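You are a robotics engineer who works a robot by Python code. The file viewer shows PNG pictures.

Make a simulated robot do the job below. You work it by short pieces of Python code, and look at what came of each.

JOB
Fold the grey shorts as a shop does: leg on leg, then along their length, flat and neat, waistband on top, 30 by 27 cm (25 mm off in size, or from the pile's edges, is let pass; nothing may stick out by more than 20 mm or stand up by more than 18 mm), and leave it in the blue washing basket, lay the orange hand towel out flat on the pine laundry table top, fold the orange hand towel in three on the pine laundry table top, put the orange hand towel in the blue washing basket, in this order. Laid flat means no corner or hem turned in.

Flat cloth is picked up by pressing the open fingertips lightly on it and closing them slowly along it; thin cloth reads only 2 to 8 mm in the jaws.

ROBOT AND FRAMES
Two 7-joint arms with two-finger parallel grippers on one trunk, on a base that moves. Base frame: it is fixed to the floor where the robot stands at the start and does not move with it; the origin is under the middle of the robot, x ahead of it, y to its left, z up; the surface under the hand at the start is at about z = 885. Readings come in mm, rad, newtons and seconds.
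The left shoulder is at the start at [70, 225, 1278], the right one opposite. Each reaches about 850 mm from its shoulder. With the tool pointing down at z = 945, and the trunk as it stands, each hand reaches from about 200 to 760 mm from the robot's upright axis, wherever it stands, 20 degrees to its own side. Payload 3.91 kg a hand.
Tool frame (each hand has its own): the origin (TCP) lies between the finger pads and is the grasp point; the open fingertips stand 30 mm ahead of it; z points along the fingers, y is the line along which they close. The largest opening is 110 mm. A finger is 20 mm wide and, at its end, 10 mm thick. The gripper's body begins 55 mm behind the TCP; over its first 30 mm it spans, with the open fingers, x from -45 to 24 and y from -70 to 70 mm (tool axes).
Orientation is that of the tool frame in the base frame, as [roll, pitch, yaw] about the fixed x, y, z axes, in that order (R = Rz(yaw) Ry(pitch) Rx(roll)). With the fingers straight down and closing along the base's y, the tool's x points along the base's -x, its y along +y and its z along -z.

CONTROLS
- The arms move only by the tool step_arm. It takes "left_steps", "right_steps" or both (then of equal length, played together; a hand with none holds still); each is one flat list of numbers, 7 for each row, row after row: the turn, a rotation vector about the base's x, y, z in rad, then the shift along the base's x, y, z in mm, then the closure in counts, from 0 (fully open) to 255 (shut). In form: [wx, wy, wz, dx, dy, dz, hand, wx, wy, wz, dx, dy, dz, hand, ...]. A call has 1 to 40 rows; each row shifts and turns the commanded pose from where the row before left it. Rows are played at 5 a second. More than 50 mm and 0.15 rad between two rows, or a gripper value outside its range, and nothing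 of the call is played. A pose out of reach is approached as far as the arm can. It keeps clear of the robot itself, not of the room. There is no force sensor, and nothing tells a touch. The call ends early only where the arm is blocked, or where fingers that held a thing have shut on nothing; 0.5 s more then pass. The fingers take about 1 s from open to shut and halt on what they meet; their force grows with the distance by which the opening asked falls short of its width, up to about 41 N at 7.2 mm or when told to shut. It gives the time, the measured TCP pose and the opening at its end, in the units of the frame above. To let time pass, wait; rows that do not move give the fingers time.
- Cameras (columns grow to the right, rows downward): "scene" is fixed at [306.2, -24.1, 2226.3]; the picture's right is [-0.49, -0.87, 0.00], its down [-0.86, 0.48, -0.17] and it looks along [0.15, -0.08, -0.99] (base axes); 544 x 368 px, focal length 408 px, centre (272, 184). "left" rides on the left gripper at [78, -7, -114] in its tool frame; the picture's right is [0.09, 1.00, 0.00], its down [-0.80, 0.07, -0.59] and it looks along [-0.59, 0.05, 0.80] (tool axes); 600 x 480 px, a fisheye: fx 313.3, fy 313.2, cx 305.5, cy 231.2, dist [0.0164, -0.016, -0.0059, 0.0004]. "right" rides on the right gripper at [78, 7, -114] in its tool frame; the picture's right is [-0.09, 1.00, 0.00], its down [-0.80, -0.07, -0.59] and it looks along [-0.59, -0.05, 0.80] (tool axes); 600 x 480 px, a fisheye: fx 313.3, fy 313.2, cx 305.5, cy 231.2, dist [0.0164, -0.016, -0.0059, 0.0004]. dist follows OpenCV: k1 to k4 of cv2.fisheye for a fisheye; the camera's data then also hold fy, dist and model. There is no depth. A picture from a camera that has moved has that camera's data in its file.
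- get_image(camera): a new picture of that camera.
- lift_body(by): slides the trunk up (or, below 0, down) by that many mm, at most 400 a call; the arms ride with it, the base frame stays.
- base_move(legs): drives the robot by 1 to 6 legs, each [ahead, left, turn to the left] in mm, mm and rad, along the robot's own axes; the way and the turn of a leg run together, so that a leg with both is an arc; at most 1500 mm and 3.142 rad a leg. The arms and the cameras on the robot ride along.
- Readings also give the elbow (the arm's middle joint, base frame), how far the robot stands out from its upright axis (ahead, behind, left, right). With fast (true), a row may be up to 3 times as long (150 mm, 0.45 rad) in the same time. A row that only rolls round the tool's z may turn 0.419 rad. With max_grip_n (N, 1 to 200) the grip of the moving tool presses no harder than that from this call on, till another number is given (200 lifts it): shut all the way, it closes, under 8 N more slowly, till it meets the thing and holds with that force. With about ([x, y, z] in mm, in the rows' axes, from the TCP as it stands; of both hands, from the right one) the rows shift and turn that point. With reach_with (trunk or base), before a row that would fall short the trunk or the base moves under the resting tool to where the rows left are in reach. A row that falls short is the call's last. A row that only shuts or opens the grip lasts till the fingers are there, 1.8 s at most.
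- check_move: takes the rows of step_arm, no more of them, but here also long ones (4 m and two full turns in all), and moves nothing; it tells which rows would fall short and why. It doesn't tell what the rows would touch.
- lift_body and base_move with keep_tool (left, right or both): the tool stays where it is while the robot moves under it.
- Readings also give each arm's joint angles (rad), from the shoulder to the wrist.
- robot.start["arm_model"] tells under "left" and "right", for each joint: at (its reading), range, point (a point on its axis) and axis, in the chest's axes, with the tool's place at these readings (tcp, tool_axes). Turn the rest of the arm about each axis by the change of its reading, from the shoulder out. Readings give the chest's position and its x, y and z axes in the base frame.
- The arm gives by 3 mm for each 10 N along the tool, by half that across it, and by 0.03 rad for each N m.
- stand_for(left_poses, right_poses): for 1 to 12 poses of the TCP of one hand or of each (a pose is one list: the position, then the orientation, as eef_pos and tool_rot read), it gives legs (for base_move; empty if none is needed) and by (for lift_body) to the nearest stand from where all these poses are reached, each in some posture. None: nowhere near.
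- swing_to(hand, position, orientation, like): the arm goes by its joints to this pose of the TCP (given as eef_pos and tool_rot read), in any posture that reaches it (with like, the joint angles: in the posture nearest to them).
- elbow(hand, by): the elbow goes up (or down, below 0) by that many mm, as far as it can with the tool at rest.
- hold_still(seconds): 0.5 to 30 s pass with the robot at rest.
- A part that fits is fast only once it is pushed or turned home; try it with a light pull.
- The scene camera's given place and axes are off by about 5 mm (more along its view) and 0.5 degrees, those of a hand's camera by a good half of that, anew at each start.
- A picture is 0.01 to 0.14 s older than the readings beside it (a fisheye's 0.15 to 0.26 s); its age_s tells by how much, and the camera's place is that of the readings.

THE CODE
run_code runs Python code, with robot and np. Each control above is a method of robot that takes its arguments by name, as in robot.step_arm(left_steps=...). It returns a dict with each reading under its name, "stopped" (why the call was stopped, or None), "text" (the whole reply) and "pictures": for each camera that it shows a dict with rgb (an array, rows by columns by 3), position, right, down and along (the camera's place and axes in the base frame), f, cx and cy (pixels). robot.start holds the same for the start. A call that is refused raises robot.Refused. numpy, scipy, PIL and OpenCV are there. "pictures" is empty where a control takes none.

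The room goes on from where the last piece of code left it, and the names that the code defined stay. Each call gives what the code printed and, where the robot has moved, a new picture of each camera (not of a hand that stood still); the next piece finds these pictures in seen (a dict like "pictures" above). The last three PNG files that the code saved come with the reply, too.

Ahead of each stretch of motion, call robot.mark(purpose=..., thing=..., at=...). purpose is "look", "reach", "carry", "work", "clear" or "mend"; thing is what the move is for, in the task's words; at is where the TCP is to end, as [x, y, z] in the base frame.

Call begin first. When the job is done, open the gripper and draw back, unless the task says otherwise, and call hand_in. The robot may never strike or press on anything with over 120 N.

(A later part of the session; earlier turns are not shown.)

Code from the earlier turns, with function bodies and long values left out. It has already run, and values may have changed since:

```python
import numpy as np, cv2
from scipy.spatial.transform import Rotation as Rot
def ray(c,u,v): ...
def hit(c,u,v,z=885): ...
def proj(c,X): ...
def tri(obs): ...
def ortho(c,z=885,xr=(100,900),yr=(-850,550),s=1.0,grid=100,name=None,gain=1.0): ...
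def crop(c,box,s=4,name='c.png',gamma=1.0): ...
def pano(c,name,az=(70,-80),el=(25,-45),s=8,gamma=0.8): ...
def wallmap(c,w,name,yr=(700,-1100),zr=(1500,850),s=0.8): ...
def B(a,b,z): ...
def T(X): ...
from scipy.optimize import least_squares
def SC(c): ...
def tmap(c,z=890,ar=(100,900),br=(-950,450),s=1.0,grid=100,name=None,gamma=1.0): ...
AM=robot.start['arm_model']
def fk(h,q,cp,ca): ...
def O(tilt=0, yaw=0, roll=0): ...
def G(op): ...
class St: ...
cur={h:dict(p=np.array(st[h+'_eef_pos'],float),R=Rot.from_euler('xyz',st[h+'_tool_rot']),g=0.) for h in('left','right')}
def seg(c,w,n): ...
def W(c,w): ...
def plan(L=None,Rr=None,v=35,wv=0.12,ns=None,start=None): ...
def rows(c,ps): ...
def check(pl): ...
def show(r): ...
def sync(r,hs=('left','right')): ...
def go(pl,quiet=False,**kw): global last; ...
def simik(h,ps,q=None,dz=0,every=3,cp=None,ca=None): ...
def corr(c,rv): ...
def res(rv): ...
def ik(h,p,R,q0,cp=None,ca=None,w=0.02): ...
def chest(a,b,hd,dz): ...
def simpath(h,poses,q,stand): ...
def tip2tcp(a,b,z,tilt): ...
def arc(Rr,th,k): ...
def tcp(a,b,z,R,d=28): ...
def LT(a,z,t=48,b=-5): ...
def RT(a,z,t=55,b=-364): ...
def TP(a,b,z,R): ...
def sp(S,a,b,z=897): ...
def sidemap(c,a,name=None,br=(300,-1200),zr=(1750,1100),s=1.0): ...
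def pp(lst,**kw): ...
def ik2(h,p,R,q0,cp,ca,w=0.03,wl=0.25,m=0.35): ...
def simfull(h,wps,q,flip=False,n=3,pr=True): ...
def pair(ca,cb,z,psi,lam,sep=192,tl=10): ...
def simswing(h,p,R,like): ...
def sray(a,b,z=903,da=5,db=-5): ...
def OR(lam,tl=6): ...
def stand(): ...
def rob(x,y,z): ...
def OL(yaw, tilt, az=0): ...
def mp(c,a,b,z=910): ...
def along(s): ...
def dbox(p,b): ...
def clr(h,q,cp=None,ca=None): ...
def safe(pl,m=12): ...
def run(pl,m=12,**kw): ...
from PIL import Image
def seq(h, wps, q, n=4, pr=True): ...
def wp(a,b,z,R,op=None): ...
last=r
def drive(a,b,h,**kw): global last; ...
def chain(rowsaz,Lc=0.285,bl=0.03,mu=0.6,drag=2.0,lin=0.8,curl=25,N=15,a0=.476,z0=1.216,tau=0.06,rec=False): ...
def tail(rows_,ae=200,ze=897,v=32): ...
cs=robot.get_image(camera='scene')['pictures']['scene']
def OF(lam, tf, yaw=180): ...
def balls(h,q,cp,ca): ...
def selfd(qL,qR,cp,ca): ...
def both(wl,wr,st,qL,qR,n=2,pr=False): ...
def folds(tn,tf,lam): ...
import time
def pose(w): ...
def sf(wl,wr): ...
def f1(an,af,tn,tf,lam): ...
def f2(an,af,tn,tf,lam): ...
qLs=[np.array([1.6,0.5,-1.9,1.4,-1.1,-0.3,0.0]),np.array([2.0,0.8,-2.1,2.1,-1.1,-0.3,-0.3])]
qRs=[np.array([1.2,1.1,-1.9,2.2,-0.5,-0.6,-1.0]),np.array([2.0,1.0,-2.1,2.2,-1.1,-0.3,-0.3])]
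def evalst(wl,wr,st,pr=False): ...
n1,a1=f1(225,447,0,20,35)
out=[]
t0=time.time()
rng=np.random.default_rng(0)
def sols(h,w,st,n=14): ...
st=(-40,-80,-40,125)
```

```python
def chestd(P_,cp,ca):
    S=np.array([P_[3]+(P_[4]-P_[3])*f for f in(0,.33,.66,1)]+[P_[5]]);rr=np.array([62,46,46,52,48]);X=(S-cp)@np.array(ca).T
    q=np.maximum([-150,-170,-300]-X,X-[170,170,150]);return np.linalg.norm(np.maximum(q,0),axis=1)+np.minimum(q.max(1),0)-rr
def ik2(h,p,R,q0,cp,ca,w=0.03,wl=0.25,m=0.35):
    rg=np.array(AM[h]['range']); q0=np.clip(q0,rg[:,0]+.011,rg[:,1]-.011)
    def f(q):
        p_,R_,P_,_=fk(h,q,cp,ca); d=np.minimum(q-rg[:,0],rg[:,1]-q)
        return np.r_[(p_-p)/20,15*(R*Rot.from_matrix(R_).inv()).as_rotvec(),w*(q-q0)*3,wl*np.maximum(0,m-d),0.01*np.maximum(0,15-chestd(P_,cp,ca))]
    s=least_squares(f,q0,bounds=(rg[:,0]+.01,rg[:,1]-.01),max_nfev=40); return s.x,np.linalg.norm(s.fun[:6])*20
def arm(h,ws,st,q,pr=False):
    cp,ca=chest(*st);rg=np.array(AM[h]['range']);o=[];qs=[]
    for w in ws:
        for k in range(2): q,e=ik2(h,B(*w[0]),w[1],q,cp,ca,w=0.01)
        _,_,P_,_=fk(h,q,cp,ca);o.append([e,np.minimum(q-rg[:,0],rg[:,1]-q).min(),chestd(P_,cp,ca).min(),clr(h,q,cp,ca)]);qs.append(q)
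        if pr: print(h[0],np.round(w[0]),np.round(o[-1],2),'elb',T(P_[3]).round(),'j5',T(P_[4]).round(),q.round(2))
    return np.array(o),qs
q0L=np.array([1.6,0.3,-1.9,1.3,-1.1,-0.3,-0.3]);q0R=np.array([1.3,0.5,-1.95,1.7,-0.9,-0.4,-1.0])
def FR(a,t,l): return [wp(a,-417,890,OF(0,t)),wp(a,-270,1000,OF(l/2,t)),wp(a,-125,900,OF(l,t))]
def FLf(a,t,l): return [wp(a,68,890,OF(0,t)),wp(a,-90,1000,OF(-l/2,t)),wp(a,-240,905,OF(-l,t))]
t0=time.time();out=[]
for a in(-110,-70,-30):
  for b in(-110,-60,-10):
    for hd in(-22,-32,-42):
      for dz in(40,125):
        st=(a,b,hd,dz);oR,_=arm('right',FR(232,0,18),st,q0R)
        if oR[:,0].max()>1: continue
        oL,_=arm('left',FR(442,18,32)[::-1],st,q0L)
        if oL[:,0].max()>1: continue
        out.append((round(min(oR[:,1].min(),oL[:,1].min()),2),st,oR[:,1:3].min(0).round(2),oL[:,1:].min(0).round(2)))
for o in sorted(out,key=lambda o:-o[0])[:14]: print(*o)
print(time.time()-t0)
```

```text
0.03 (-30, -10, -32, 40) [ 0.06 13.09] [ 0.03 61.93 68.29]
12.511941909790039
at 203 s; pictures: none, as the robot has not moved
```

```python
t0=time.time()
for dz in(20,125):
  for lam in(0,20,-20):
    print('dz',dz,'lam',lam,'rows x=600..200, cols y=+250..-50')
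    for x in(600,500,400,320,250,200):
        q=q0R.copy();s=[]
        for y in(-50,0,50,100,150,200,250):
            o,qs=arm('right',[wp(x,y,895,OF(lam,0))],(0,0,0,dz),q);q=qs[0];s.append('%5.2f'%o[0,1] if o[0,0]<1 and o[0,2]>0 else '   - ')
        print(x,' '.join(s[::-1]))
print(time.time()-t0)
```

```text
dz 20 lam 0 rows x=600..200, cols y=+250..-50
600    -     -     -     -     -   0.19  0.35
500    -     -     -   0.14  0.31  0.35  0.35
400    -     -   0.09  0.25  0.35  0.35  0.35
320    -     -   0.09  0.24  0.35  0.35  0.35
250    -     -   0.04  0.18  0.31  0.35  0.26
200    -     -     -     -     -     -     - 
dz 20 lam 20 rows x=600..200, cols y=+250..-50
600    -     -     -     -     -     -     - 
500    -     -     -     -     -   0.05  0.20
400    -     -     -     -   0.01  0.13  0.27
320    -     -     -     -   0.01  0.12  0.25
250    -     -     -     -   0.01  0.11  0.20
200    -     -     -     -     -     -     - 
dz 20 lam -20 rows x=600..200, cols y=+250..-50
600    -     -   0.01  0.22  0.38  0.38  0.37
500    -   0.17  0.37  0.40  0.40  0.41  0.41
400  0.14  0.32  0.41  0.42  0.43  0.45  0.46
320  0.17  0.34  0.37  0.39  0.41  0.41  0.34
250  0.14  0.29  0.35  0.35  0.35  0.25  0.17
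200    -     -     -     -     -     -     - 
dz 125 lam 0 rows x=600..200, cols y=+250..-50
600    -     -     -     -     -     -   0.17
500    -     -     -   0.11  0.25  0.35  0.35
400    -     -   0.06  0.23  0.35  0.35  0.35
320    -     -   0.11  0.25  0.35  0.35  0.35
250    -   0.01  0.09  0.22  0.35  0.35  0.35
200    -     -     -     -     -     -     - 
dz 125 lam 20 rows x=600..200, cols y=+250..-50
600    -     -     -     -     -     -     - 
500    -     -     -     -   0.09  0.16  0.16
400    -     -     -     -   0.01  0.12  0.24
320    -     -     -     -   0.01  0.12  0.24
250    -     -     -     -   0.01  0.08  0.21
200    -     -     -     -     -     -     - 
dz 125 lam -20 rows x=600..200, cols y=+250..-50
600    -     -     -     -   0.19  0.35  0.51
500    -     -   0.25  0.43  0.56  0.57  0.58
400  0.09  0.28  0.44  0.59  0.61  0.64  0.66
320  0.19  0.34  0.49  0.61  0.65  0.66  0.59
250  0.22  0.35  0.50  0.61  0.59  0.50  0.43
200    -     -     -     -     -     -     - 
14.024798154830933
at 203 s; pictures: none, as the robot has not moved
```

```python
t0=time.time()
def srch(fn,ff,As,Bs,Hs,Ds,rev):
    out=[]
    for a in As:
      for b in Bs:
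        for hd in Hs:
          for dz in Ds:
            st=(a,b,hd,dz);oR,_=arm('right',fn[::-1] if rev else fn,st,q0R)
            if oR[:,0].max()>1: continue
            oL,_=arm('left',ff if rev else ff[::-1],st,q0L)
            if oL[:,0].max()>1: continue
            out.append((round(min(oR[:,1].min(),oL[:,1].min()),2),st,oR[:,1:3].min(0).round(2),oL[:,1:].min(0).round(2)))
    for o in sorted(out,key=lambda o:-o[0])[:7]: print(*o)
print('fold R');srch(FR(235,0,6),FR(438,15,25),(-90,-50,-10),(-70,-25,20),(-25,-35,-45),(70,),False)
print('fold L');srch(FLf(235,0,25),FLf(438,15,6),(-90,-50,-10),(80,125),(-25,-35,-45),(70,),True)
print(time.time()-t0)
```

```text
fold R
0.14 (-10, -25, -35, 70) [ 0.18 21.66] [ 0.14 62.12 55.21]
0.13 (-50, -25, -35, 70) [ 0.16 54.42] [ 0.13 69.34 75.24]
0.1 (-10, -25, -45, 70) [0.1  5.12] [ 0.28 99.1  46.85]
0.07 (-10, -70, -25, 70) [ 0.17 12.51] [ 0.07 39.48 66.02]
0.05 (-50, -70, -25, 70) [ 0.17 48.61] [ 0.05 52.29 92.33]
0.03 (-50, -70, -35, 70) [ 0.03 28.61] [  0.19 112.4   70.16]
0.01 (-90, -70, -35, 70) [ 0.01 61.37] [  0.09 104.33  96.57]
fold L
0.15 (-50, 125, -35, 70) [ 0.16 42.94] [ 0.15 69.06 93.24]
0.14 (-10, 125, -35, 70) [ 0.19 10.44] [ 0.14 61.57 93.24]
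0.12 (-90, 125, -35, 70) [ 0.12 75.7 ] [ 0.14 78.67 93.24]
0.08 (-10, 80, -25, 70) [0.18 4.5 ] [ 0.08 32.57 93.24]
0.07 (-50, 80, -25, 70) [ 0.18 40.16] [ 0.07 50.03 93.24]
0.04 (-90, 80, -25, 70) [ 0.16 76.41] [ 0.04 63.98 93.24]
0.04 (-50, 80, -35, 70) [ 0.04 17.14] [  0.15 116.34  93.24]
15.059878587722778
at 203 s; pictures: none, as the robot has not moved
```

```python
crop(cs,(0,150,300,368),4,'s.png')
S=SC(cs)
for nm,(u,v) in dict(knob=(85,340),blackcorner=(105,318),blackfar=(45,228),steelcorner=(150,335),floor=(200,366),floor2=(280,366)).items():
    print(nm,[T(hit(S,u,v,z)).round().tolist() for z in(0,900,1100,1300)])
cl=robot.get_image(camera='left')['pictures']['left']
```

```text
knob [[478.0, 990.0, 0.0], [404.0, 566.0, 900.0], [387.0, 472.0, 1100.0], [371.0, 378.0, 1300.0]]
blackcorner [[511.0, 847.0, -0.0], [423.0, 481.0, 900.0], [404.0, 400.0, 1100.0], [384.0, 318.0, 1300.0]]
blackfar [[1098.0, 861.0, 0.0], [773.0, 489.0, 900.0], [701.0, 407.0, 1100.0], [629.0, 324.0, 1300.0]]
steelcorner [[302.0, 703.0, 0.0], [299.0, 395.0, 900.0], [298.0, 327.0, 1100.0], [298.0, 258.0, 1300.0]]
floor [[24.0, 578.0, 0.0], [133.0, 321.0, 900.0], [157.0, 264.0, 1100.0], [182.0, 206.0, 1300.0]]
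floor2 [[-218.0, 244.0, -0.0], [-11.0, 122.0, 900.0], [35.0, 95.0, 1100.0], [81.0, 67.0, 1300.0]]
at 203 s; pictures: s.png
```

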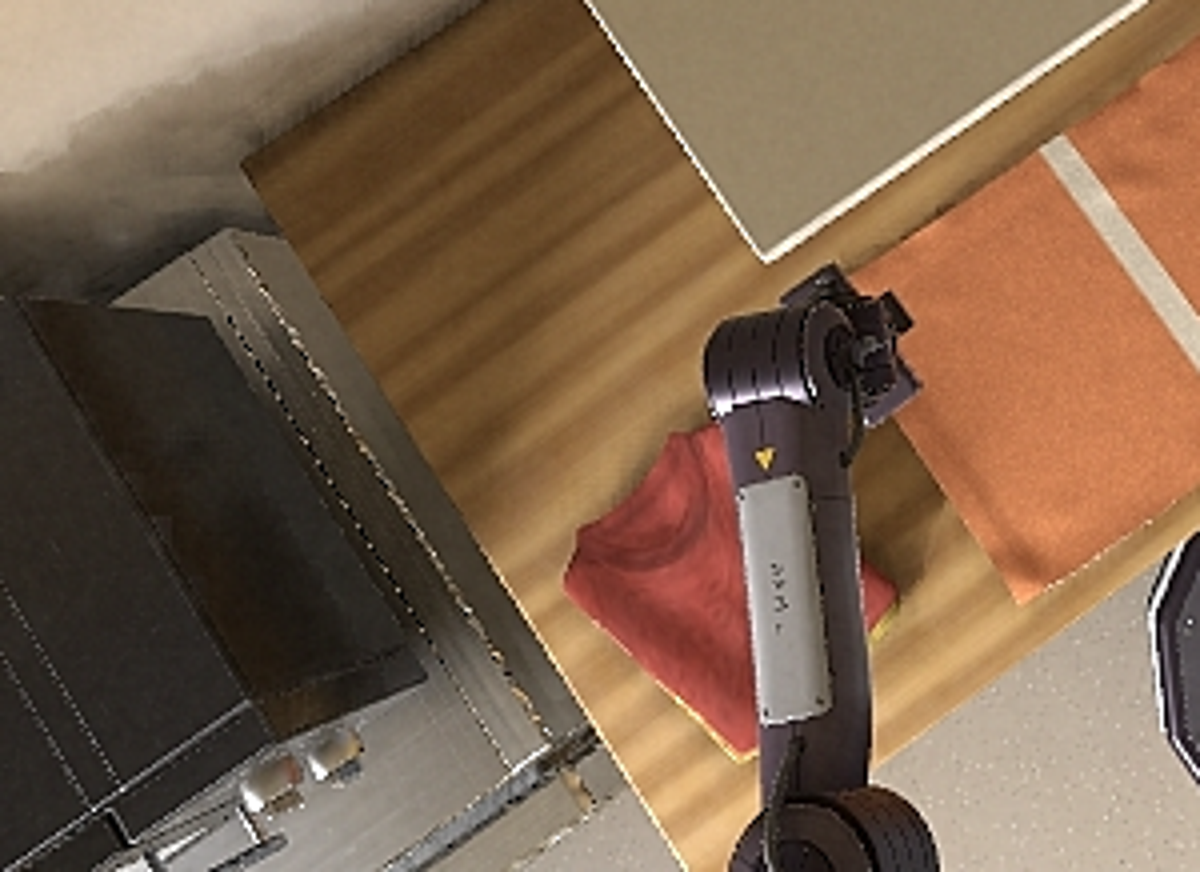

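```python
def ev(fn,ff,st,pr=False):
    oR,qR_=arm('right',fn,st,q0R,pr);oL,qL_=arm('left',ff,st,q0L,pr);cp,ca=chest(*st)
    return 'err',oR[:,0].max().round(),oL[:,0].max().round(),'marg',oR[:,1].round(2),oL[:,1].round(2),'chest',oR[:,2].min().round(),'shelf',oL[:,3].min().round(),'armarm',[round(selfd(a,b,cp,ca)[0]) for a,b in zip(qL_,qR_)]
for an_,af_,tn,tf in[(228,445,0,10),(228,445,5,15),(228,445,8,18),(228,445,0,15)]:
  for dz in(50,):
    print(an_,af_,tn,tf,dz)
    print('  L',*ev(FLf(an_,tn,28),FLf(af_,tf,8),(-45,118,-35,dz)))
    print('  R',*ev(FR(an_,tn,6),FR(af_,tf,28),(-40,-30,-36,dz)))
print(*ev(FLf(228,5,28),FLf(445,15,8),(-45,118,-35,50),True))
```

```text
228 445 0 10 50
  L err 0.0 19.0 marg [0.14 0.35 0.48] [0.35 0.34 0.01] chest 29.0 shelf 90.0 armarm [37, 38, 39]
  R err 0.0 7.0 marg [0.35 0.35 0.14] [0.01 0.35 0.35] chest 34.0 shelf 85.0 armarm [27, 38, 39]
228 445 5 15 50
  L err 0.0 0.0 marg [0.17 0.36 0.55] [0.35 0.33 0.15] chest 13.0 shelf 90.0 armarm [32, 36, 41]
  R err 0.0 0.0 marg [0.38 0.35 0.16] [0.18 0.23 0.34] chest 20.0 shelf 95.0 armarm [32, 14, 42]
228 445 8 18 50
  L err 1.0 0.0 marg [0.18 0.36 0.57] [0.35 0.32 0.16] chest 5.0 shelf 92.0 armarm [25, 31, 44]
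  R err 0.0 0.0 marg [0.44 0.35 0.18] [0.19 0.27 0.44] chest 12.0 shelf 97.0 armarm [26, 29, 44]
228 445 0 15 50
  L err 0.0 0.0 marg [0.14 0.35 0.48] [0.35 0.33 0.15] chest 29.0 shelf 90.0 armarm [23, 27, 27]
  R err 0.0 0.0 marg [0.35 0.35 0.14] [0.18 0.23 0.34] chest 34.0 shelf 95.0 armarm [23, 10, 28]
r [225.  68. 920.] [  0.09   0.17  13.48 274.09] elb [ 166. -198. 1283.] j5 [ 222.   64. 1183.] [ 1.44 -0.23 -1.98  1.75 -1.2  -0.27 -0.21]
r [ 225.  -97. 1029.] [  0.     0.36 130.67 239.14] elb [  20. -373. 1346.] j5 [ 200. -160. 1285.] [ 1.65  0.55 -1.82  2.11 -1.11  0.04 -0.63]
r [ 225. -254.  931.] [  0.     0.55 217.12 299.14] elb [ -53. -399. 1306.] j5 [ 195. -352. 1172.] [ 1.5   0.8  -2.01  1.65 -0.88  0.37 -1.29]
l [437.  68. 919.] [  0.     0.35 163.55 115.99] elb [ 437.  314. 1310.] j5 [ 404.   64. 1176.] [ 1.53  0.84 -2.07  1.95 -1.12 -0.47  0.11]
l [ 437.  -92. 1029.] [  0.     0.33 138.69  90.39] elb [ 396.  137. 1428.] j5 [ 360. -106. 1282.] [ 1.95  0.19 -2.24  1.63 -1.14  0.13  0.4 ]
l [ 437. -244.  934.] [  0.02   0.15  71.96 130.47] elb [ 289.   56. 1167.] j5 [ 411. -201. 1134.] [ 0.92 -0.25 -0.59  0.62 -0.76 -1.53 -1.24]
err 0.0 0.0 marg [0.17 0.36 0.55] [0.35 0.33 0.15] chest 13.0 shelf 90.0 armarm [32, 36, 41]
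at 203 s; pictures: none, as the robot has not moved
```

```python
def back(w,st):
    # pose that, ridden from the present stand to stand st, becomes w
    a0,b0,h0=stand();Rz=Rot.from_euler('z',np.radians(h0-st[2]))
    p=Rz.apply(np.array(w[0])-[st[0],st[1],0])+[a0,b0,0]
    return (tuple(p),Rz*w[1],w[2])
stL=(-45,118,-35)
hl=back(wp(445,66,1015,OF(0,15),38),stL);hr=back(wp(228,66,1015,OF(0,3),38),stL)
print(np.round(hl[0]),np.round(hr[0]))
mid=wp(300,-240,985,OL(150,4,0),28);midl=wp(360,65,980,OL(-118,10,15),28)
pl=plan(L=[midl,hl],Rr=[mid,hr],v=42,wv=0.14);print(len(pl['left']))
check(pl);safe(pl)
```

```text
[ 281.   63. 1044.] [ 108.  -57. 1045.]
17
every row is in reach
left shelf clearance min 87 at row 1 of 17 end 219
right shelf clearance min 70 at row 1 of 17 end 228
at 203 s; pictures: scene
```

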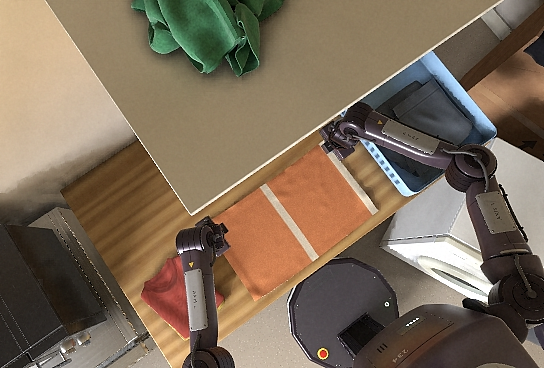

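```python
robot.mark(purpose='reach',thing='orange hand towel',at=list(map(float,B(*wp(228,66,945,OF(0,3))[0]))))
r=run(pl)
cs0=robot.get_image(camera='scene')['pictures']['scene'];tmap(cs0,888,(120,580),(-560,200),1.6,50,'m1.png');
# shelf clearance while riding
a0,b0,h0=stand()
for f in(.25,.5,.75,1):
    cp,ca=chest(a0+(stL[0]-a0)*f,b0+(stL[1]-b0)*f,h0+(stL[2]-h0)*f,last['chest position'][2]-1277.4)
    print(f,[round(clr(h,np.array(last[h+'_joint angles']),cp,ca)) for h in('left','right')],T(fk('left',np.array(last['left_joint angles']),cp,ca)[2][3]).round())
```

```text
every row is in reach
left shelf clearance min 87 at row 1 of 17 end 219
right shelf clearance min 70 at row 1 of 17 end 228
left T [ 280.1   61.2 1043.6] err [-1.  -1.8 -0.4] rot err 0.004 open 38.0 elbow [ 122.  280. 1377.] q [1.454, 0.929, -1.799, 2.049, -1.351, -0.473, 0.155]
right T [ 107.4  -57.3 1045.4] err [-0.5 -0.1  0.4] rot err 0.005 open 36.8 elbow [ 213. -311. 1397.] q [1.567, -0.232, -1.883, 1.827, -1.262, -0.134, -0.133]
t 207.8 stopped None chest [-118.2, -183.7, 1404.2]
0.25 [173, 242] [ 211.  310. 1378.]
0.5 [134, 246] [ 294.  328. 1378.]
0.75 [108, 251] [ 368.  337. 1378.]
1 [91, 235] [ 431.  339. 1378.]
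at 208 s; pictures: scene, right, left, m1.png
```

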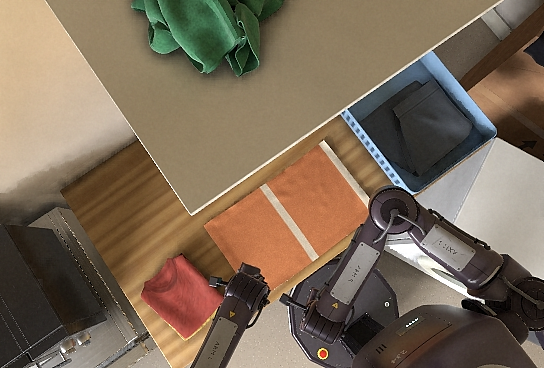

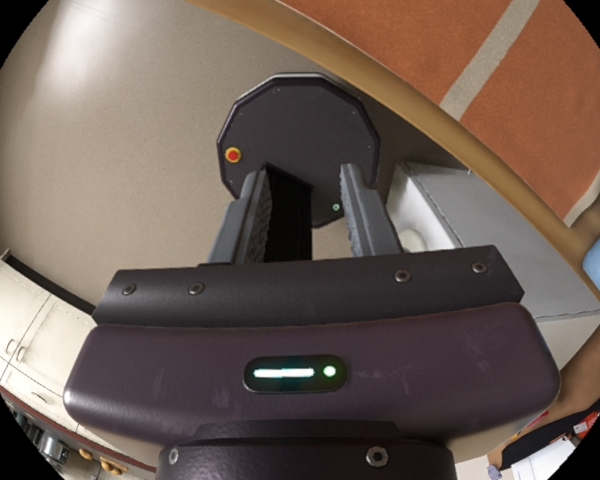

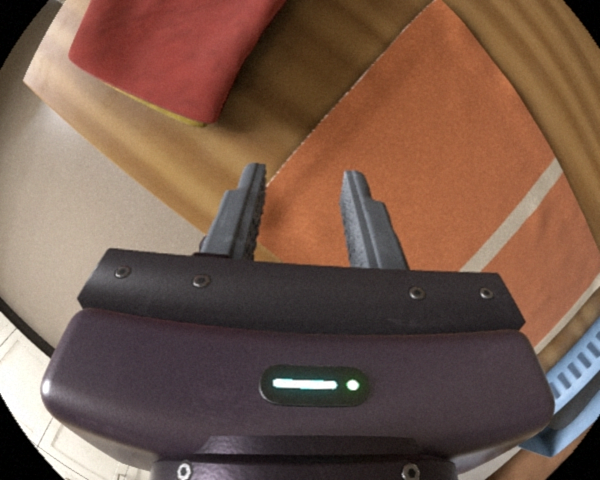

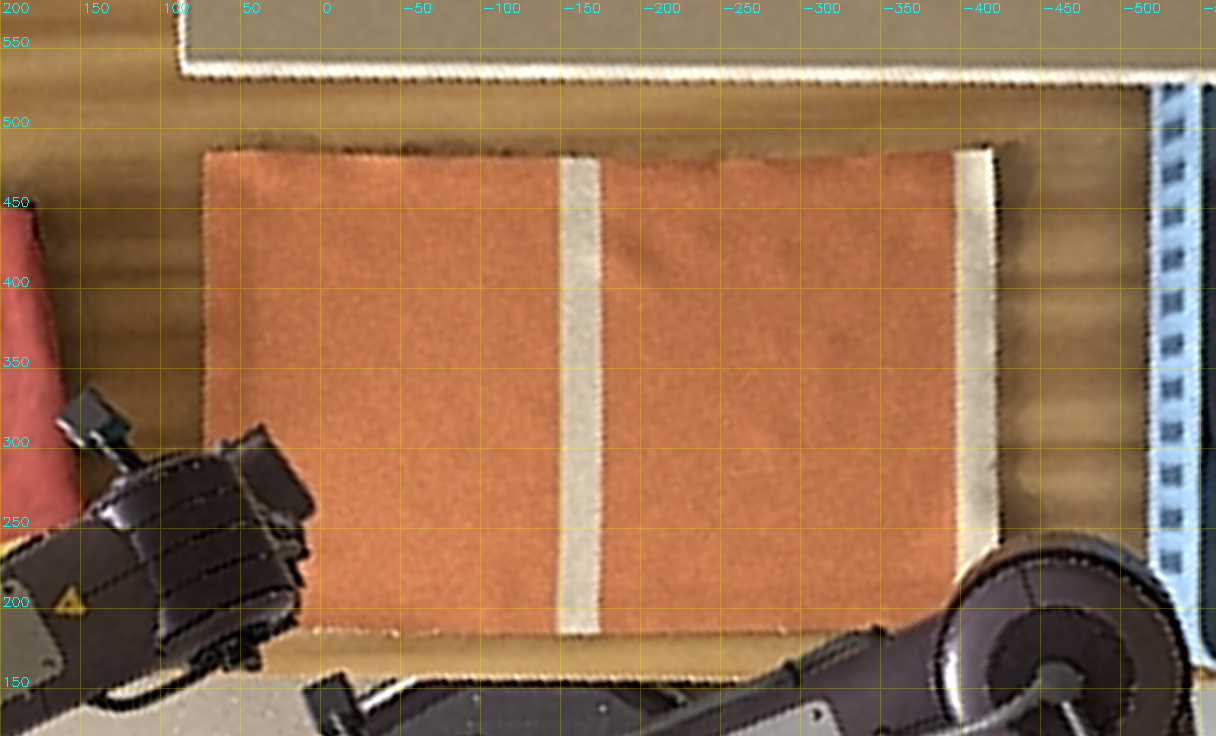

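```python
r=drive(*stL)
r=robot.lift_body(by=-75);last=r;sync(r);show(r)
cl=robot.get_image(camera='left')['pictures']['left'];cr=robot.get_image(camera='right')['pictures']['right']
Image.fromarray(np.hstack([tmap(cl,889,(150,520),(-40,160),2.4,20),tmap(cr,889,(150,520),(-40,160),2.4,20)])).save('m2.png')
```

```text
left T [ 442.6   78.4 1043.2] err [0. 0. 0.] rot err 0.0 open 38.0 elbow [ 438.  348. 1377.] q [1.454, 0.932, -1.799, 2.051, -1.351, -0.473, 0.154]
right T [ 232.9   79.6 1044.8] err [0. 0. 0.] rot err 0.0 open 36.8 elbow [ 174. -190. 1397.] q [1.566, -0.234, -1.885, 1.827, -1.262, -0.134, -0.133]
t 210.8 stopped None chest [-46.6, 124.3, 1404.2]
stand [-39.8 127.7 -35.1]
left T [441.9  78.  969.8] err [0. 0. 0.] rot err 0.0 open 38.0 elbow [ 438.  348. 1304.] q [1.457, 0.934, -1.803, 2.053, -1.349, -0.471, 0.152]
right T [232.1  78.9 970.6] err [0. 0. 0.] rot err 0.0 open 36.8 elbow [ 174. -190. 1322.] q [1.566, -0.232, -1.883, 1.826, -1.262, -0.136, -0.133]
t 212.3 stopped None chest [-47.8, 123.6, 1329.8]
at 212 s; pictures: scene, right, left, m2.png
```

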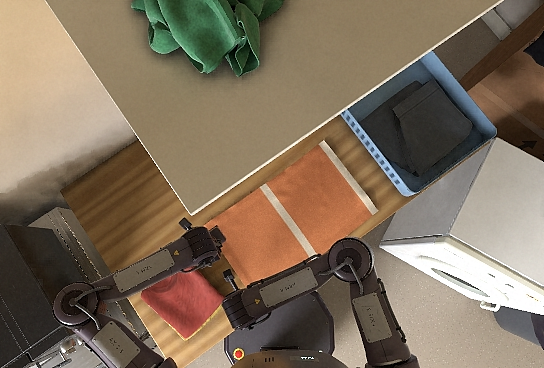

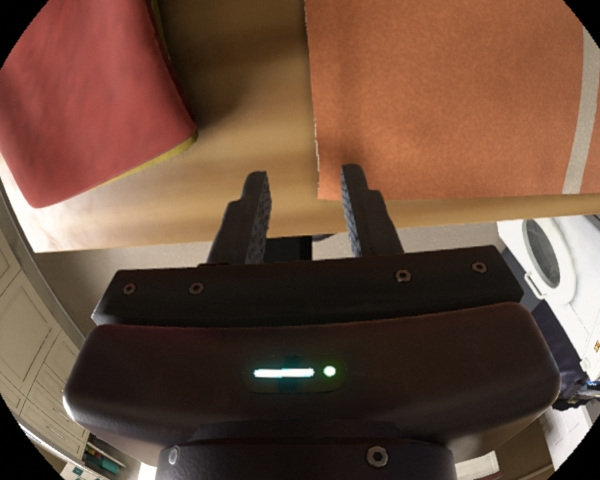

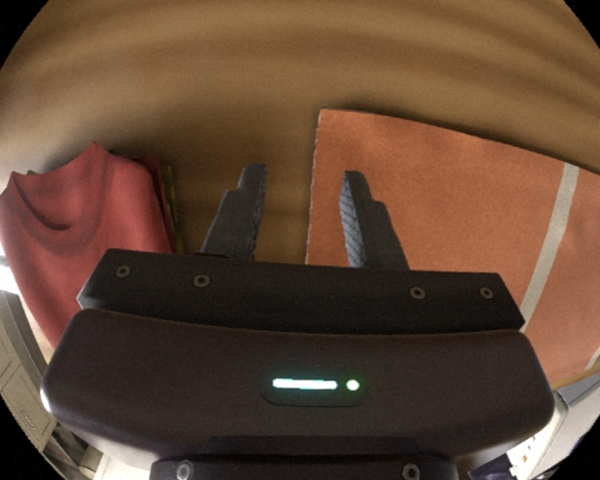

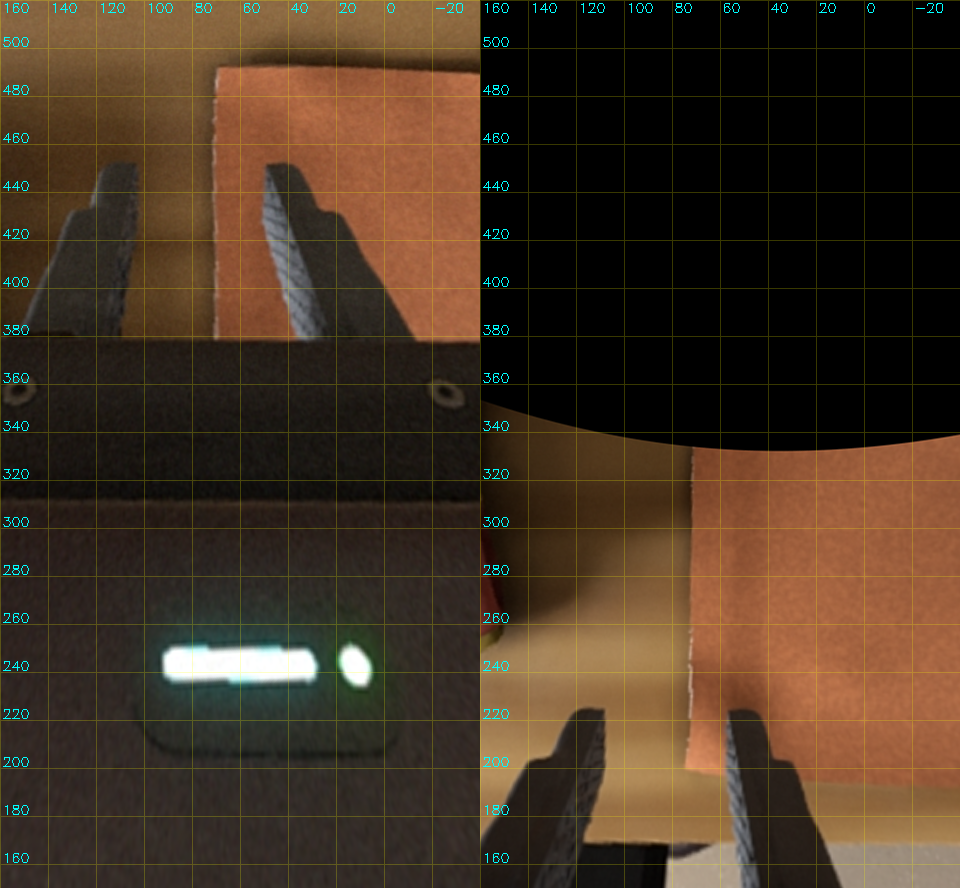

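```python
aN,aF=229,447
def arc(pts,a,t,lam,op=None): return [wp(a,b,z,OF(lam*f,t),op) for b,z,f in pts]
A1=[(42,925,0),(0,968,.1),(-60,988,.3),(-120,980,.55),(-170,950,.8),(-200,920,.95),(-213,903,1)]
dL=[wp(aF,65,903,OF(0,15),38),wp(aF,65,887,OF(0,15),38)];dR=[wp(aN,67,903,OF(0,3),38),wp(aN,67,885,OF(0,3),38)]
for lamL,lamR in[(-8,-30),(-15,-35),(-22,-40)]:
    pl=plan(L=dL+arc(A1,aF,15,lamL),Rr=dR+arc(A1,aN,3,lamR),v=40);print(lamL,lamR,len(pl['left']));check(pl)
safe(pl)
```

```text
-8 -30 16
left hand would fall short: row 16 (row 16: the arm would meet the robot's body; short by 9.0 mm and 0.0 rad; the last pose is in reach with the trunk moved by -100.0 mm; with reach_with the robot looks for a place from which the rows are in reach)
-15 -35 16
left hand would fall short: row 15, 16 (row 15: joint 2 at its end (1 is at the shoulder); short by 22.0 mm and 0.017 rad; no clear posture reaches the last pose from here; it does with the base 100.0 mm ahead and 0.0 to the left; it does with the tool turned by [-0.314, -0.367, -0.192] rad about the base axes; with reach_with the robot looks for a place from which the rows are in reach)
-22 -40 16
left hand would fall short: row 13, 14, 15, 16 (row 13: the arm would meet the robot's body; short by 5.0 mm and 0.0 rad; no clear posture reaches the last pose from here; it does with the base 71.0 mm ahead and -71.0 to the left; it does with the tool turned by [-0.506, 0.0, -0.122] rad about the base axes; with reach_with the robot looks for a place from which the rows are in reach)
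left shelf clearance min 96 at row 6 of 16 end 144
right shelf clearance min 240 at row 9 of 16 end 301
at 212 s; pictures: scene
```

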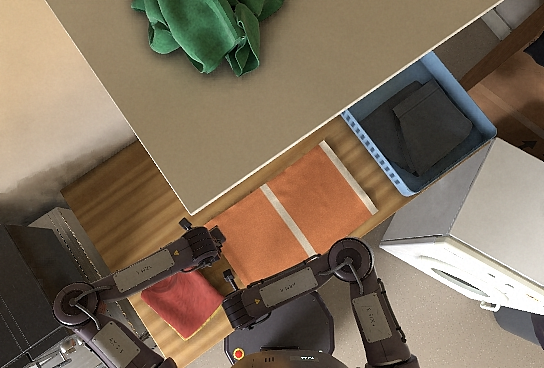

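```python
def vcheck(L,Rr,st,dz=0,v=60,wv=0.3):
    f=lambda w:(lambda x:((x[0][0],x[0][1],x[0][2]-dz),x[1],x[2]))(back(w,st))
    pl=plan(L=[f(w) for w in L] if L else None,Rr=[f(w) for w in Rr] if Rr else None,v=v,wv=wv)
    r=robot.check_move(**{h+'_steps':rows(cur[h],ps) for h,ps in pl.items()});return len(next(iter(pl.values()))),r['text'][:330].replace('\n',' | ')
A2=[(-404,887,0),(-385,925,0),(-340,968,.1),(-280,988,.3),(-215,980,.55),(-165,950,.8),(-133,922,.95),(-120,907,1)]
for st,dz,tf,lamR in[((-40,-40,-35),-80,15,5),((-40,-40,-35),-80,22,5),((-40,-60,-35),0,22,0),((-30,-30,-38),-50,20,8),((-30,-50,-35),-50,20,3)]:
    print(st,dz,tf,lamR,vcheck([wp(aF,-300,950,OF(0,tf)),wp(aF,-417,887,OF(0,tf))]+arc(A2,aF,tf,30),[wp(aN,-300,950,OF(0,3)),wp(aN,-417,887,OF(0,3))]+arc(A2,aN,3,lamR),st,dz))
print('fold L lay')
for st,dz in[((-40,-40,-35),0),((-30,-40,-35),-60)]:
    print(st,dz,vcheck(arc([(-150,965,.3)]+A1[-3:],aF,15,-35),arc([(-150,965,.3)]+A1[-3:],aN,3,-38),st,dz))
```

```text
(-40, -40, -35) -80 15 5 (19, 'every row is in reach')
(-40, -40, -35) -80 22 5 (19, 'every row is in reach')
(-40, -60, -35) 0 22 0 (19, 'every row is in reach')
(-30, -30, -38) -50 20 8 (19, 'every row is in reach')
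(-30, -50, -35) -50 20 3 (19, 'every row is in reach')
fold L lay
(-40, -40, -35) 0 (6, 'every row is in reach')
(-30, -40, -35) -60 (6, 'every row is in reach')
at 212 s; pictures: scene
```

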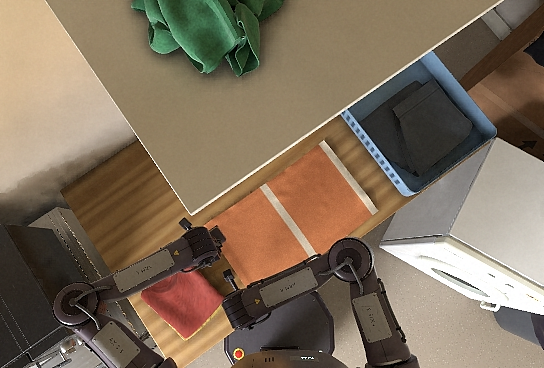

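```python
dL=[wp(aF,65,904,OF(0,15),38),wp(aF,65,887.5,OF(0,15),38)];dR=[wp(aN,67,902,OF(0,3),38),wp(aN,67,885.5,OF(0,3),38)]
pl=plan(L=dL,Rr=dR,v=[22,8])
robot.mark(purpose='reach',thing='orange hand towel',at=list(map(float,pl['right'][-1]['p'])))
r=run(pl)
```

```text
every row is in reach
left shelf clearance min 101 at row 1 of 5 end 116
right shelf clearance min 263 at row 1 of 5 end 267
left T [438.6  64.9 918.8] err [-0.6 -0.1  2.3] rot err 0.004 open 37.6 elbow [ 442.  322. 1288.] q [1.405, 0.836, -1.909, 1.927, -1.197, -0.524, 0.113]
right T [227.1  67.2 918.3] err [-0.3  0.2  2.8] rot err 0.005 open 36.8 elbow [ 171. -192. 1295.] q [1.48, -0.225, -2.014, 1.765, -1.164, -0.218, -0.213]
t 213.5 stopped None chest [-49.9, 123.9, 1330.2]
at 214 s; pictures: scene, right, left
```

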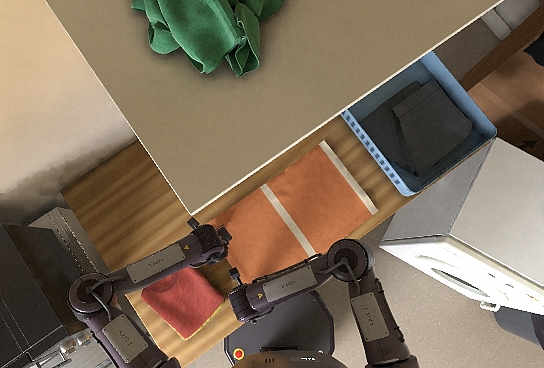

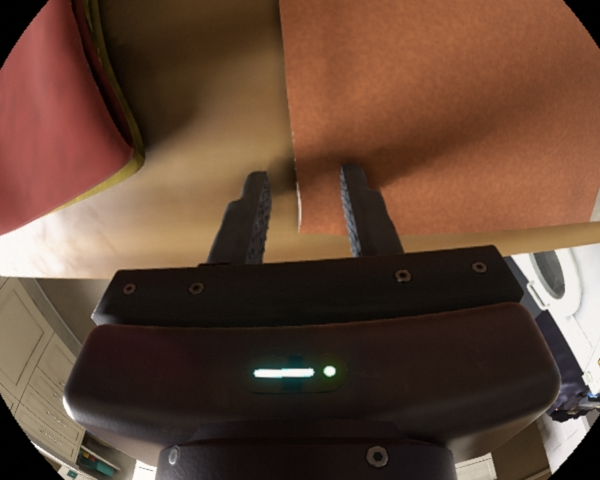

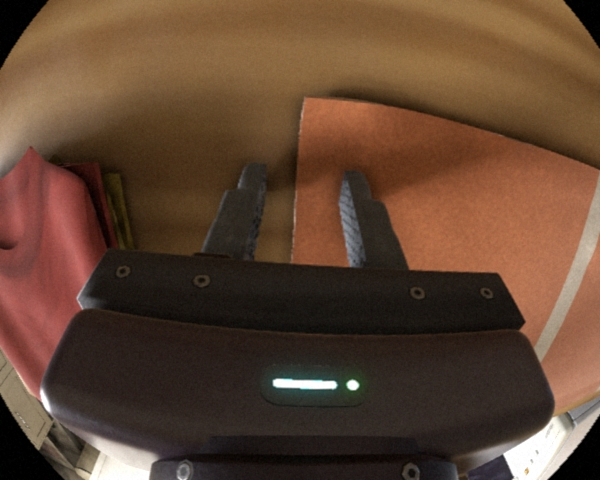

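```python
pl=plan(L=[wp(aF,55,887.5,OF(0,15),0)],Rr=[wp(aN,57,885.5,OF(0,3),0)],ns=[10])
r=go(pl)
```

```text
left T [438.5  55.  922.7] err [-0.7  0.   6.2] rot err 0.011 open 3.6 elbow [ 444.  309. 1288.] q [1.408, 0.794, -1.895, 1.904, -1.23, -0.517, 0.145]
right T [227.7  60.5 919.7] err [0.2 3.5 4.2] rot err 0.007 open 6.4 elbow [ 168. -200. 1297.] q [1.487, -0.194, -2.014, 1.787, -1.15, -0.225, -0.227]
t 215.8 stopped None chest [-51.0, 125.0, 1329.9]
at 216 s; pictures: scene, right, left
```

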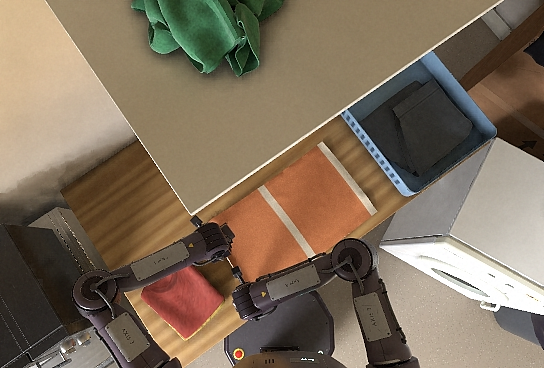

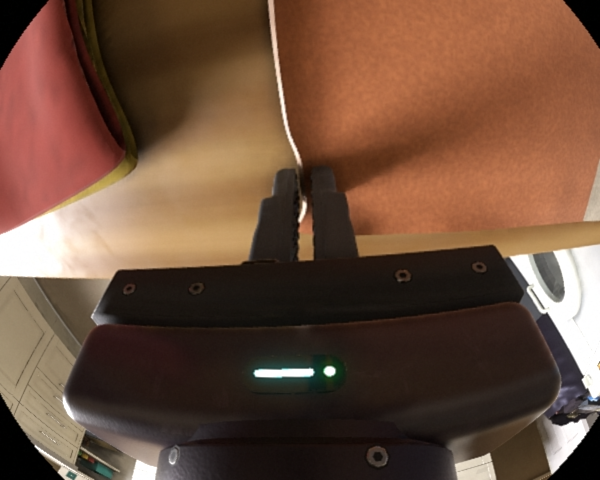

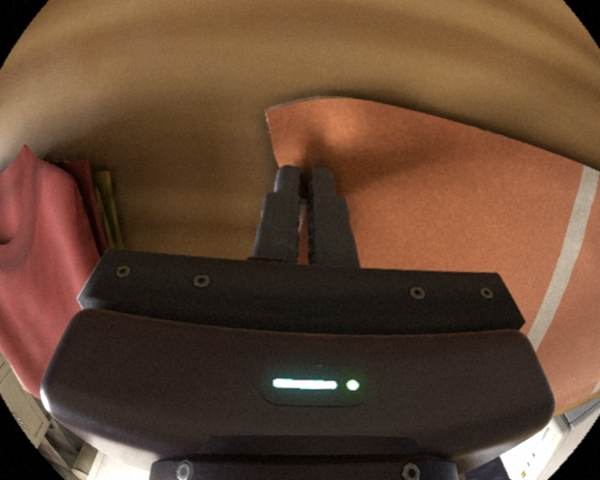

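```python
pts=[(53,903,0),(43,932,.05),(20,962,.15)]
pl=plan(L=arc(pts,aF,15,-35),Rr=arc(pts,aN,3,-38),v=[10,16,20])
robot.mark(purpose='work',thing='orange hand towel',at=list(map(float,B(*wp(aN,-213,903,OF(-38,3))[0]))))
r=run(pl)
```

```text
every row is in reach
left shelf clearance min 99 at row 5 of 6 end 101
right shelf clearance min 252 at row 6 of 6 end 252
left T [439.3  17.7 990.4] err [ 0.1  0.3 -0.5] rot err 0.009 open 2.8 elbow [ 446.  245. 1361.] q [1.724, 0.583, -2.037, 1.89, -1.339, -0.211, 0.333]
right T [227.8  17.6 991.8] err [ 0.4  0.6 -0. ] rot err 0.006 open 2.4 elbow [ 135. -268. 1341.] q [1.628, 0.061, -1.874, 2.009, -1.169, -0.101, -0.264]
t 217.6 stopped None chest [-47.3, 123.1, 1329.9]
at 218 s; pictures: scene, right, left
```

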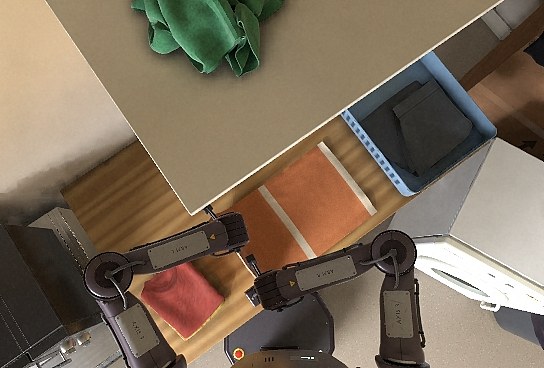

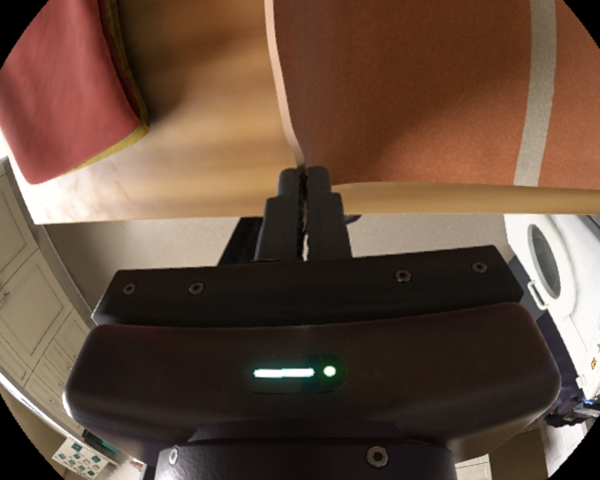

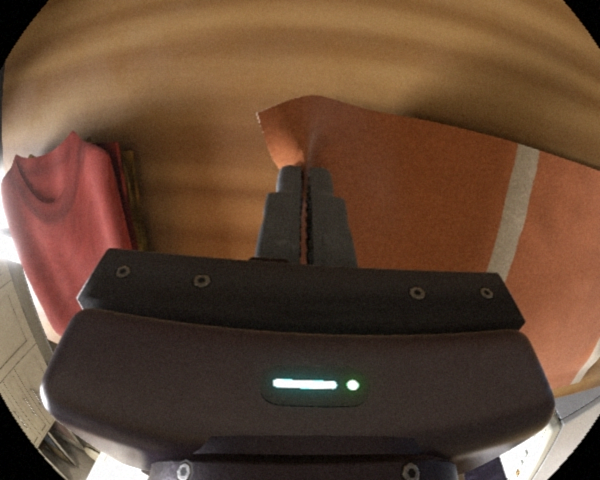

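```python
r=drive(-38,-52,-35)
cs=robot.get_image(camera='scene')['pictures']['scene'];tmap(cs,888,(120,580),(-560,200),1.6,50,'m1.png');
```

```text
left T [ 437.6 -163.9  989.7] err [0. 0. 0.] rot err 0.0 open 2.8 elbow [ 445.   63. 1360.] q [1.723, 0.578, -2.039, 1.888, -1.342, -0.213, 0.337]
right T [ 226.5 -164.7  991.2] err [0. 0. 0.] rot err 0.0 open 2.4 elbow [ 133. -451. 1340.] q [1.625, 0.068, -1.876, 2.016, -1.162, -0.11, -0.267]
t 219.8 stopped None chest [-28.0, -59.2, 1329.9]
stand [-43.2 -53.8 -35.2]
at 220 s; pictures: scene, right, left, m1.png
```

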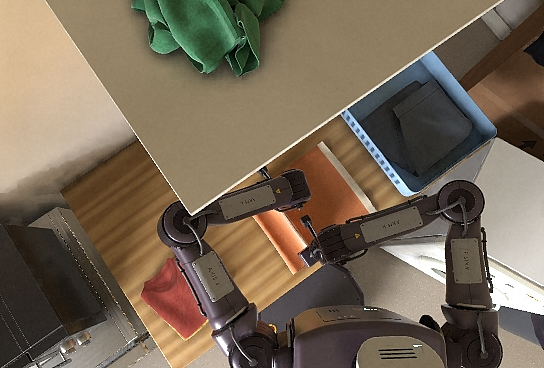

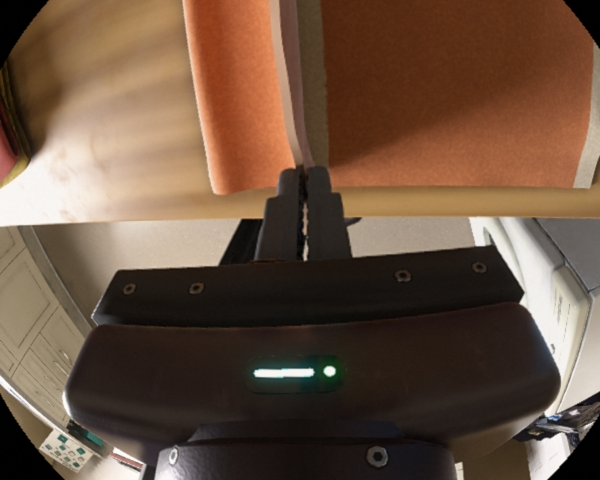

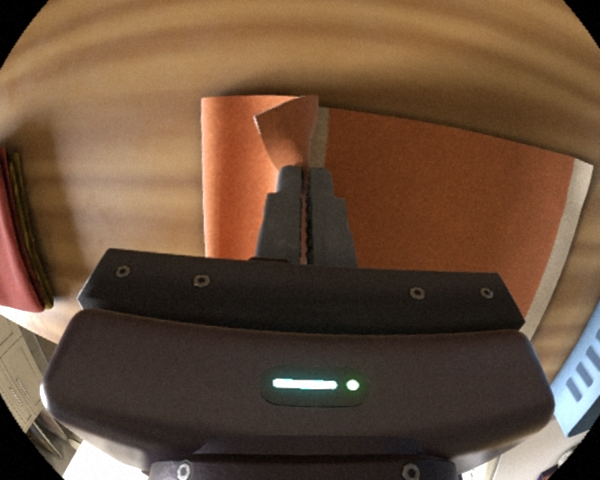

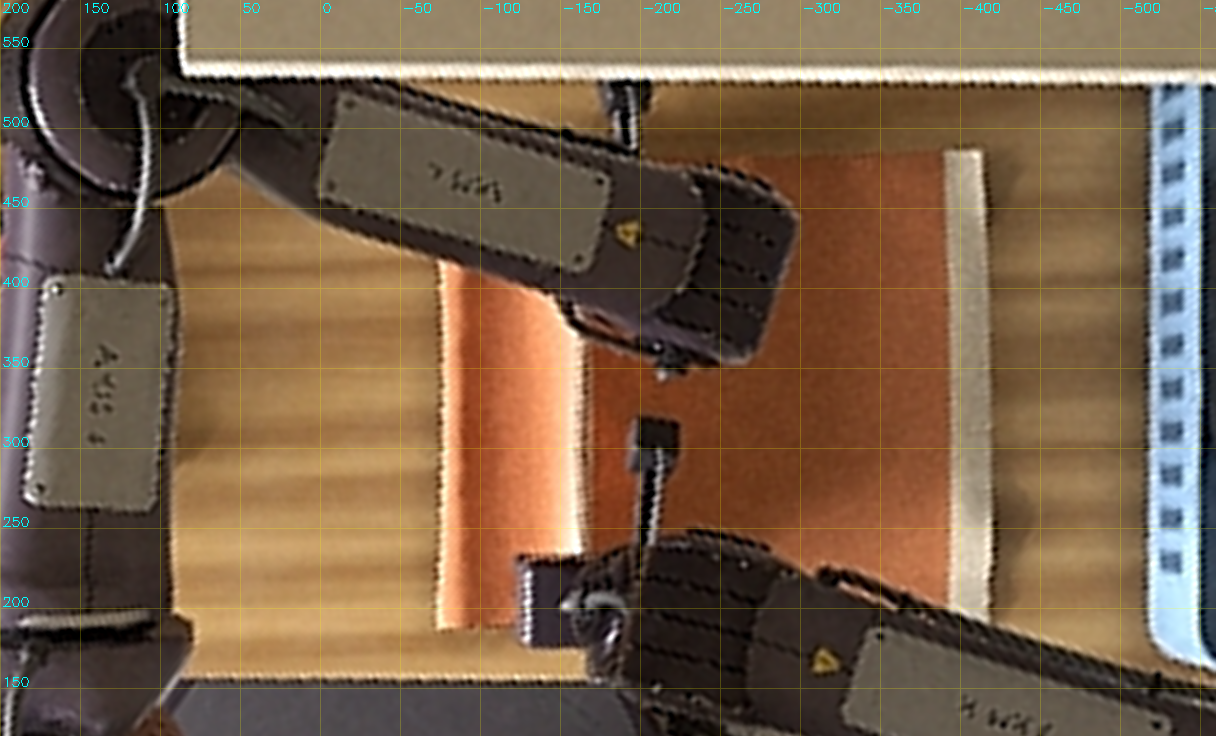

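```python
pts=[(-185,943,.55),(-207,919,.85),(-220,904,1)]
pl=plan(L=arc(pts,aF,15,-35),Rr=arc(pts,aN,3,-38),v=16,wv=0.11)
robot.mark(purpose='work',thing='orange hand towel',at=list(map(float,pl['right'][-1]['p'])))
r=run(pl)
cs=robot.get_image(camera='scene')['pictures']['scene'];tmap(cs,895,(120,580),(-500,50),2,50,'m1.png');
```

```text
every row is in reach
left shelf clearance min 83 at row 1 of 8 end 149
right shelf clearance min 258 at row 1 of 8 end 300
left T [ 438.3 -237.8  928.2] err [-1.  -1.2  0.5] rot err 0.005 open 2.8 elbow [ 329. -147. 1307.] q [1.546, -0.267, -2.48, 0.935, -1.478, 0.367, 0.075]
right T [ 227.8 -237.7  927.8] err [0.4 0.7 0.2] rot err 0.003 open 2.4 elbow [   4. -548. 1273.] q [1.381, 0.602, -1.99, 1.873, -0.686, 0.213, -0.955]
t 222.8 stopped None chest [-28.9, -60.0, 1329.2]
at 223 s; pictures: scene, right, left, m1.png
```

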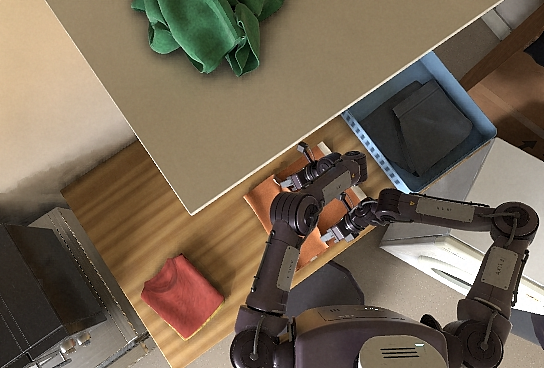

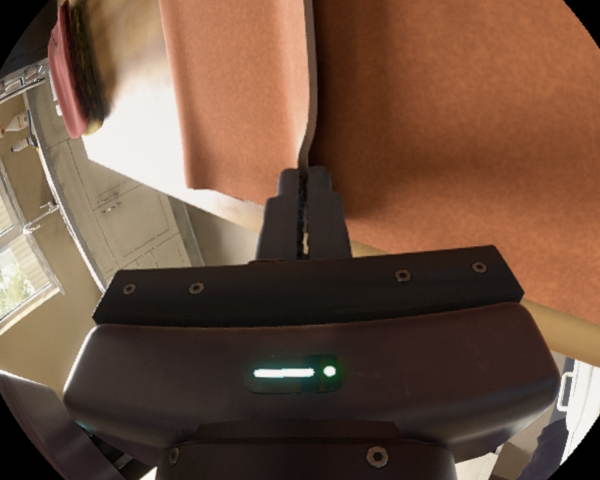

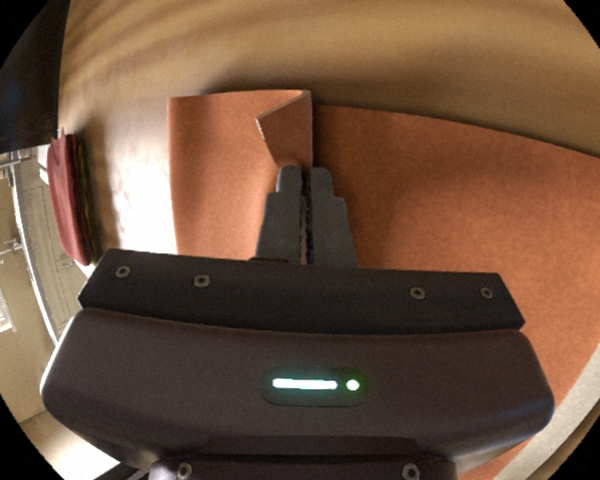

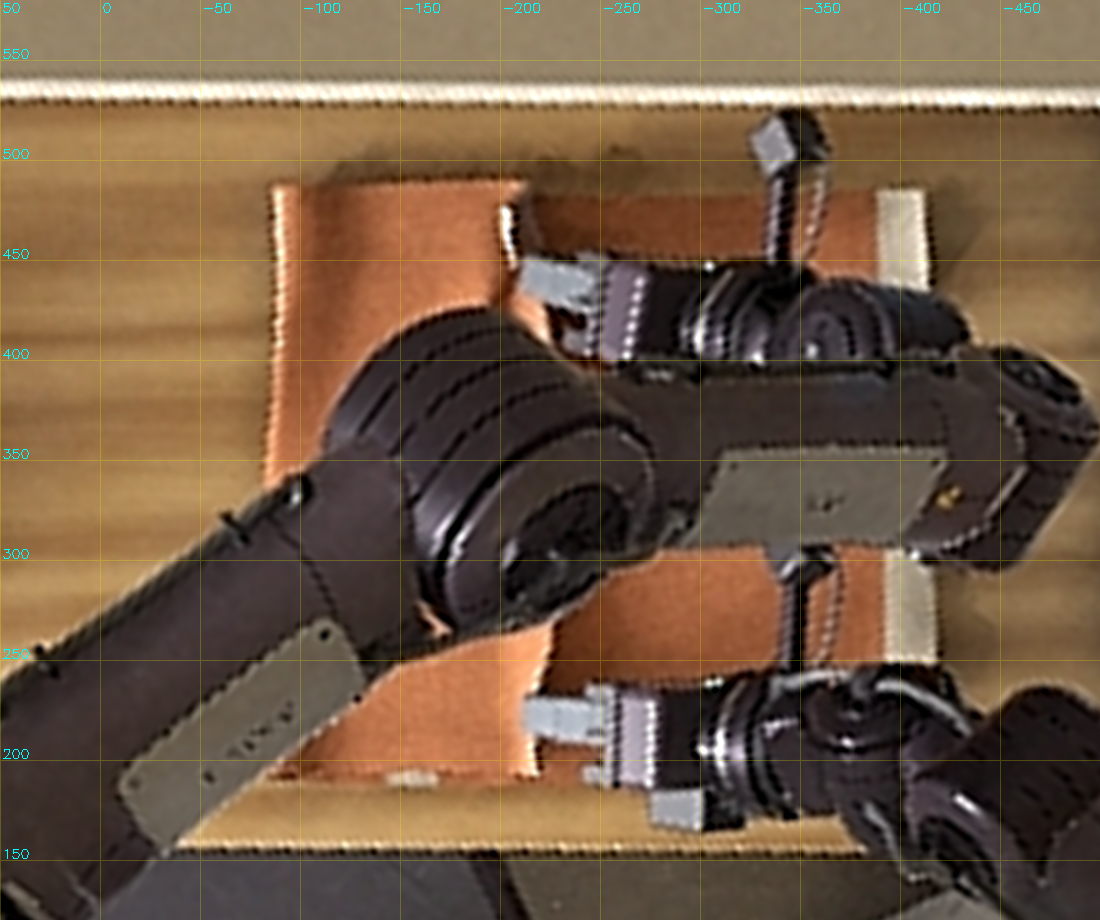

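```python
L=[wp(aF,-223,904,OF(-32,16),20),wp(aF,-245,904,OF(-24,18),20),wp(aF,-285,942,OF(-14,20),28)]
Rr=[wp(aN,-223,906,OF(-38,3),20),wp(aN,-245,908,OF(-32,3),20),wp(aN,-285,942,OF(-20,3),28)]
pl=plan(L=L,Rr=Rr,v=[10,11,22],wv=0.1,ns=[3,0,0])
robot.mark(purpose='clear',thing='orange hand towel',at=list(map(float,pl['right'][-1]['p'])))
r=run(pl)
cs=robot.get_image(camera='scene')['pictures']['scene'];tmap(cs,895,(120,580),(-500,50),2,50,'m1.png');
```

```text
every row is in reach
left shelf clearance min 121 at row 5 of 8 end 126
right shelf clearance min 269 at row 8 of 8 end 269
left T [ 437.2 -290.1  969.5] err [0.4 1.7 0.1] rot err 0.002 open 28.0 elbow [ 367. -109. 1371.] q [1.756, -0.075, -2.286, 1.314, -1.267, 0.122, 0.354]
right T [ 227.9 -294.1  970. ] err [ 0.5  1.2 -0.2] rot err 0.004 open 28.4 elbow [   8. -552. 1327.] q [1.592, 0.611, -1.979, 1.997, -0.927, 0.075, -0.826]
t 225.6 stopped None chest [-28.7, -60.0, 1329.3]
at 226 s; pictures: scene, right, left, m1.png
```

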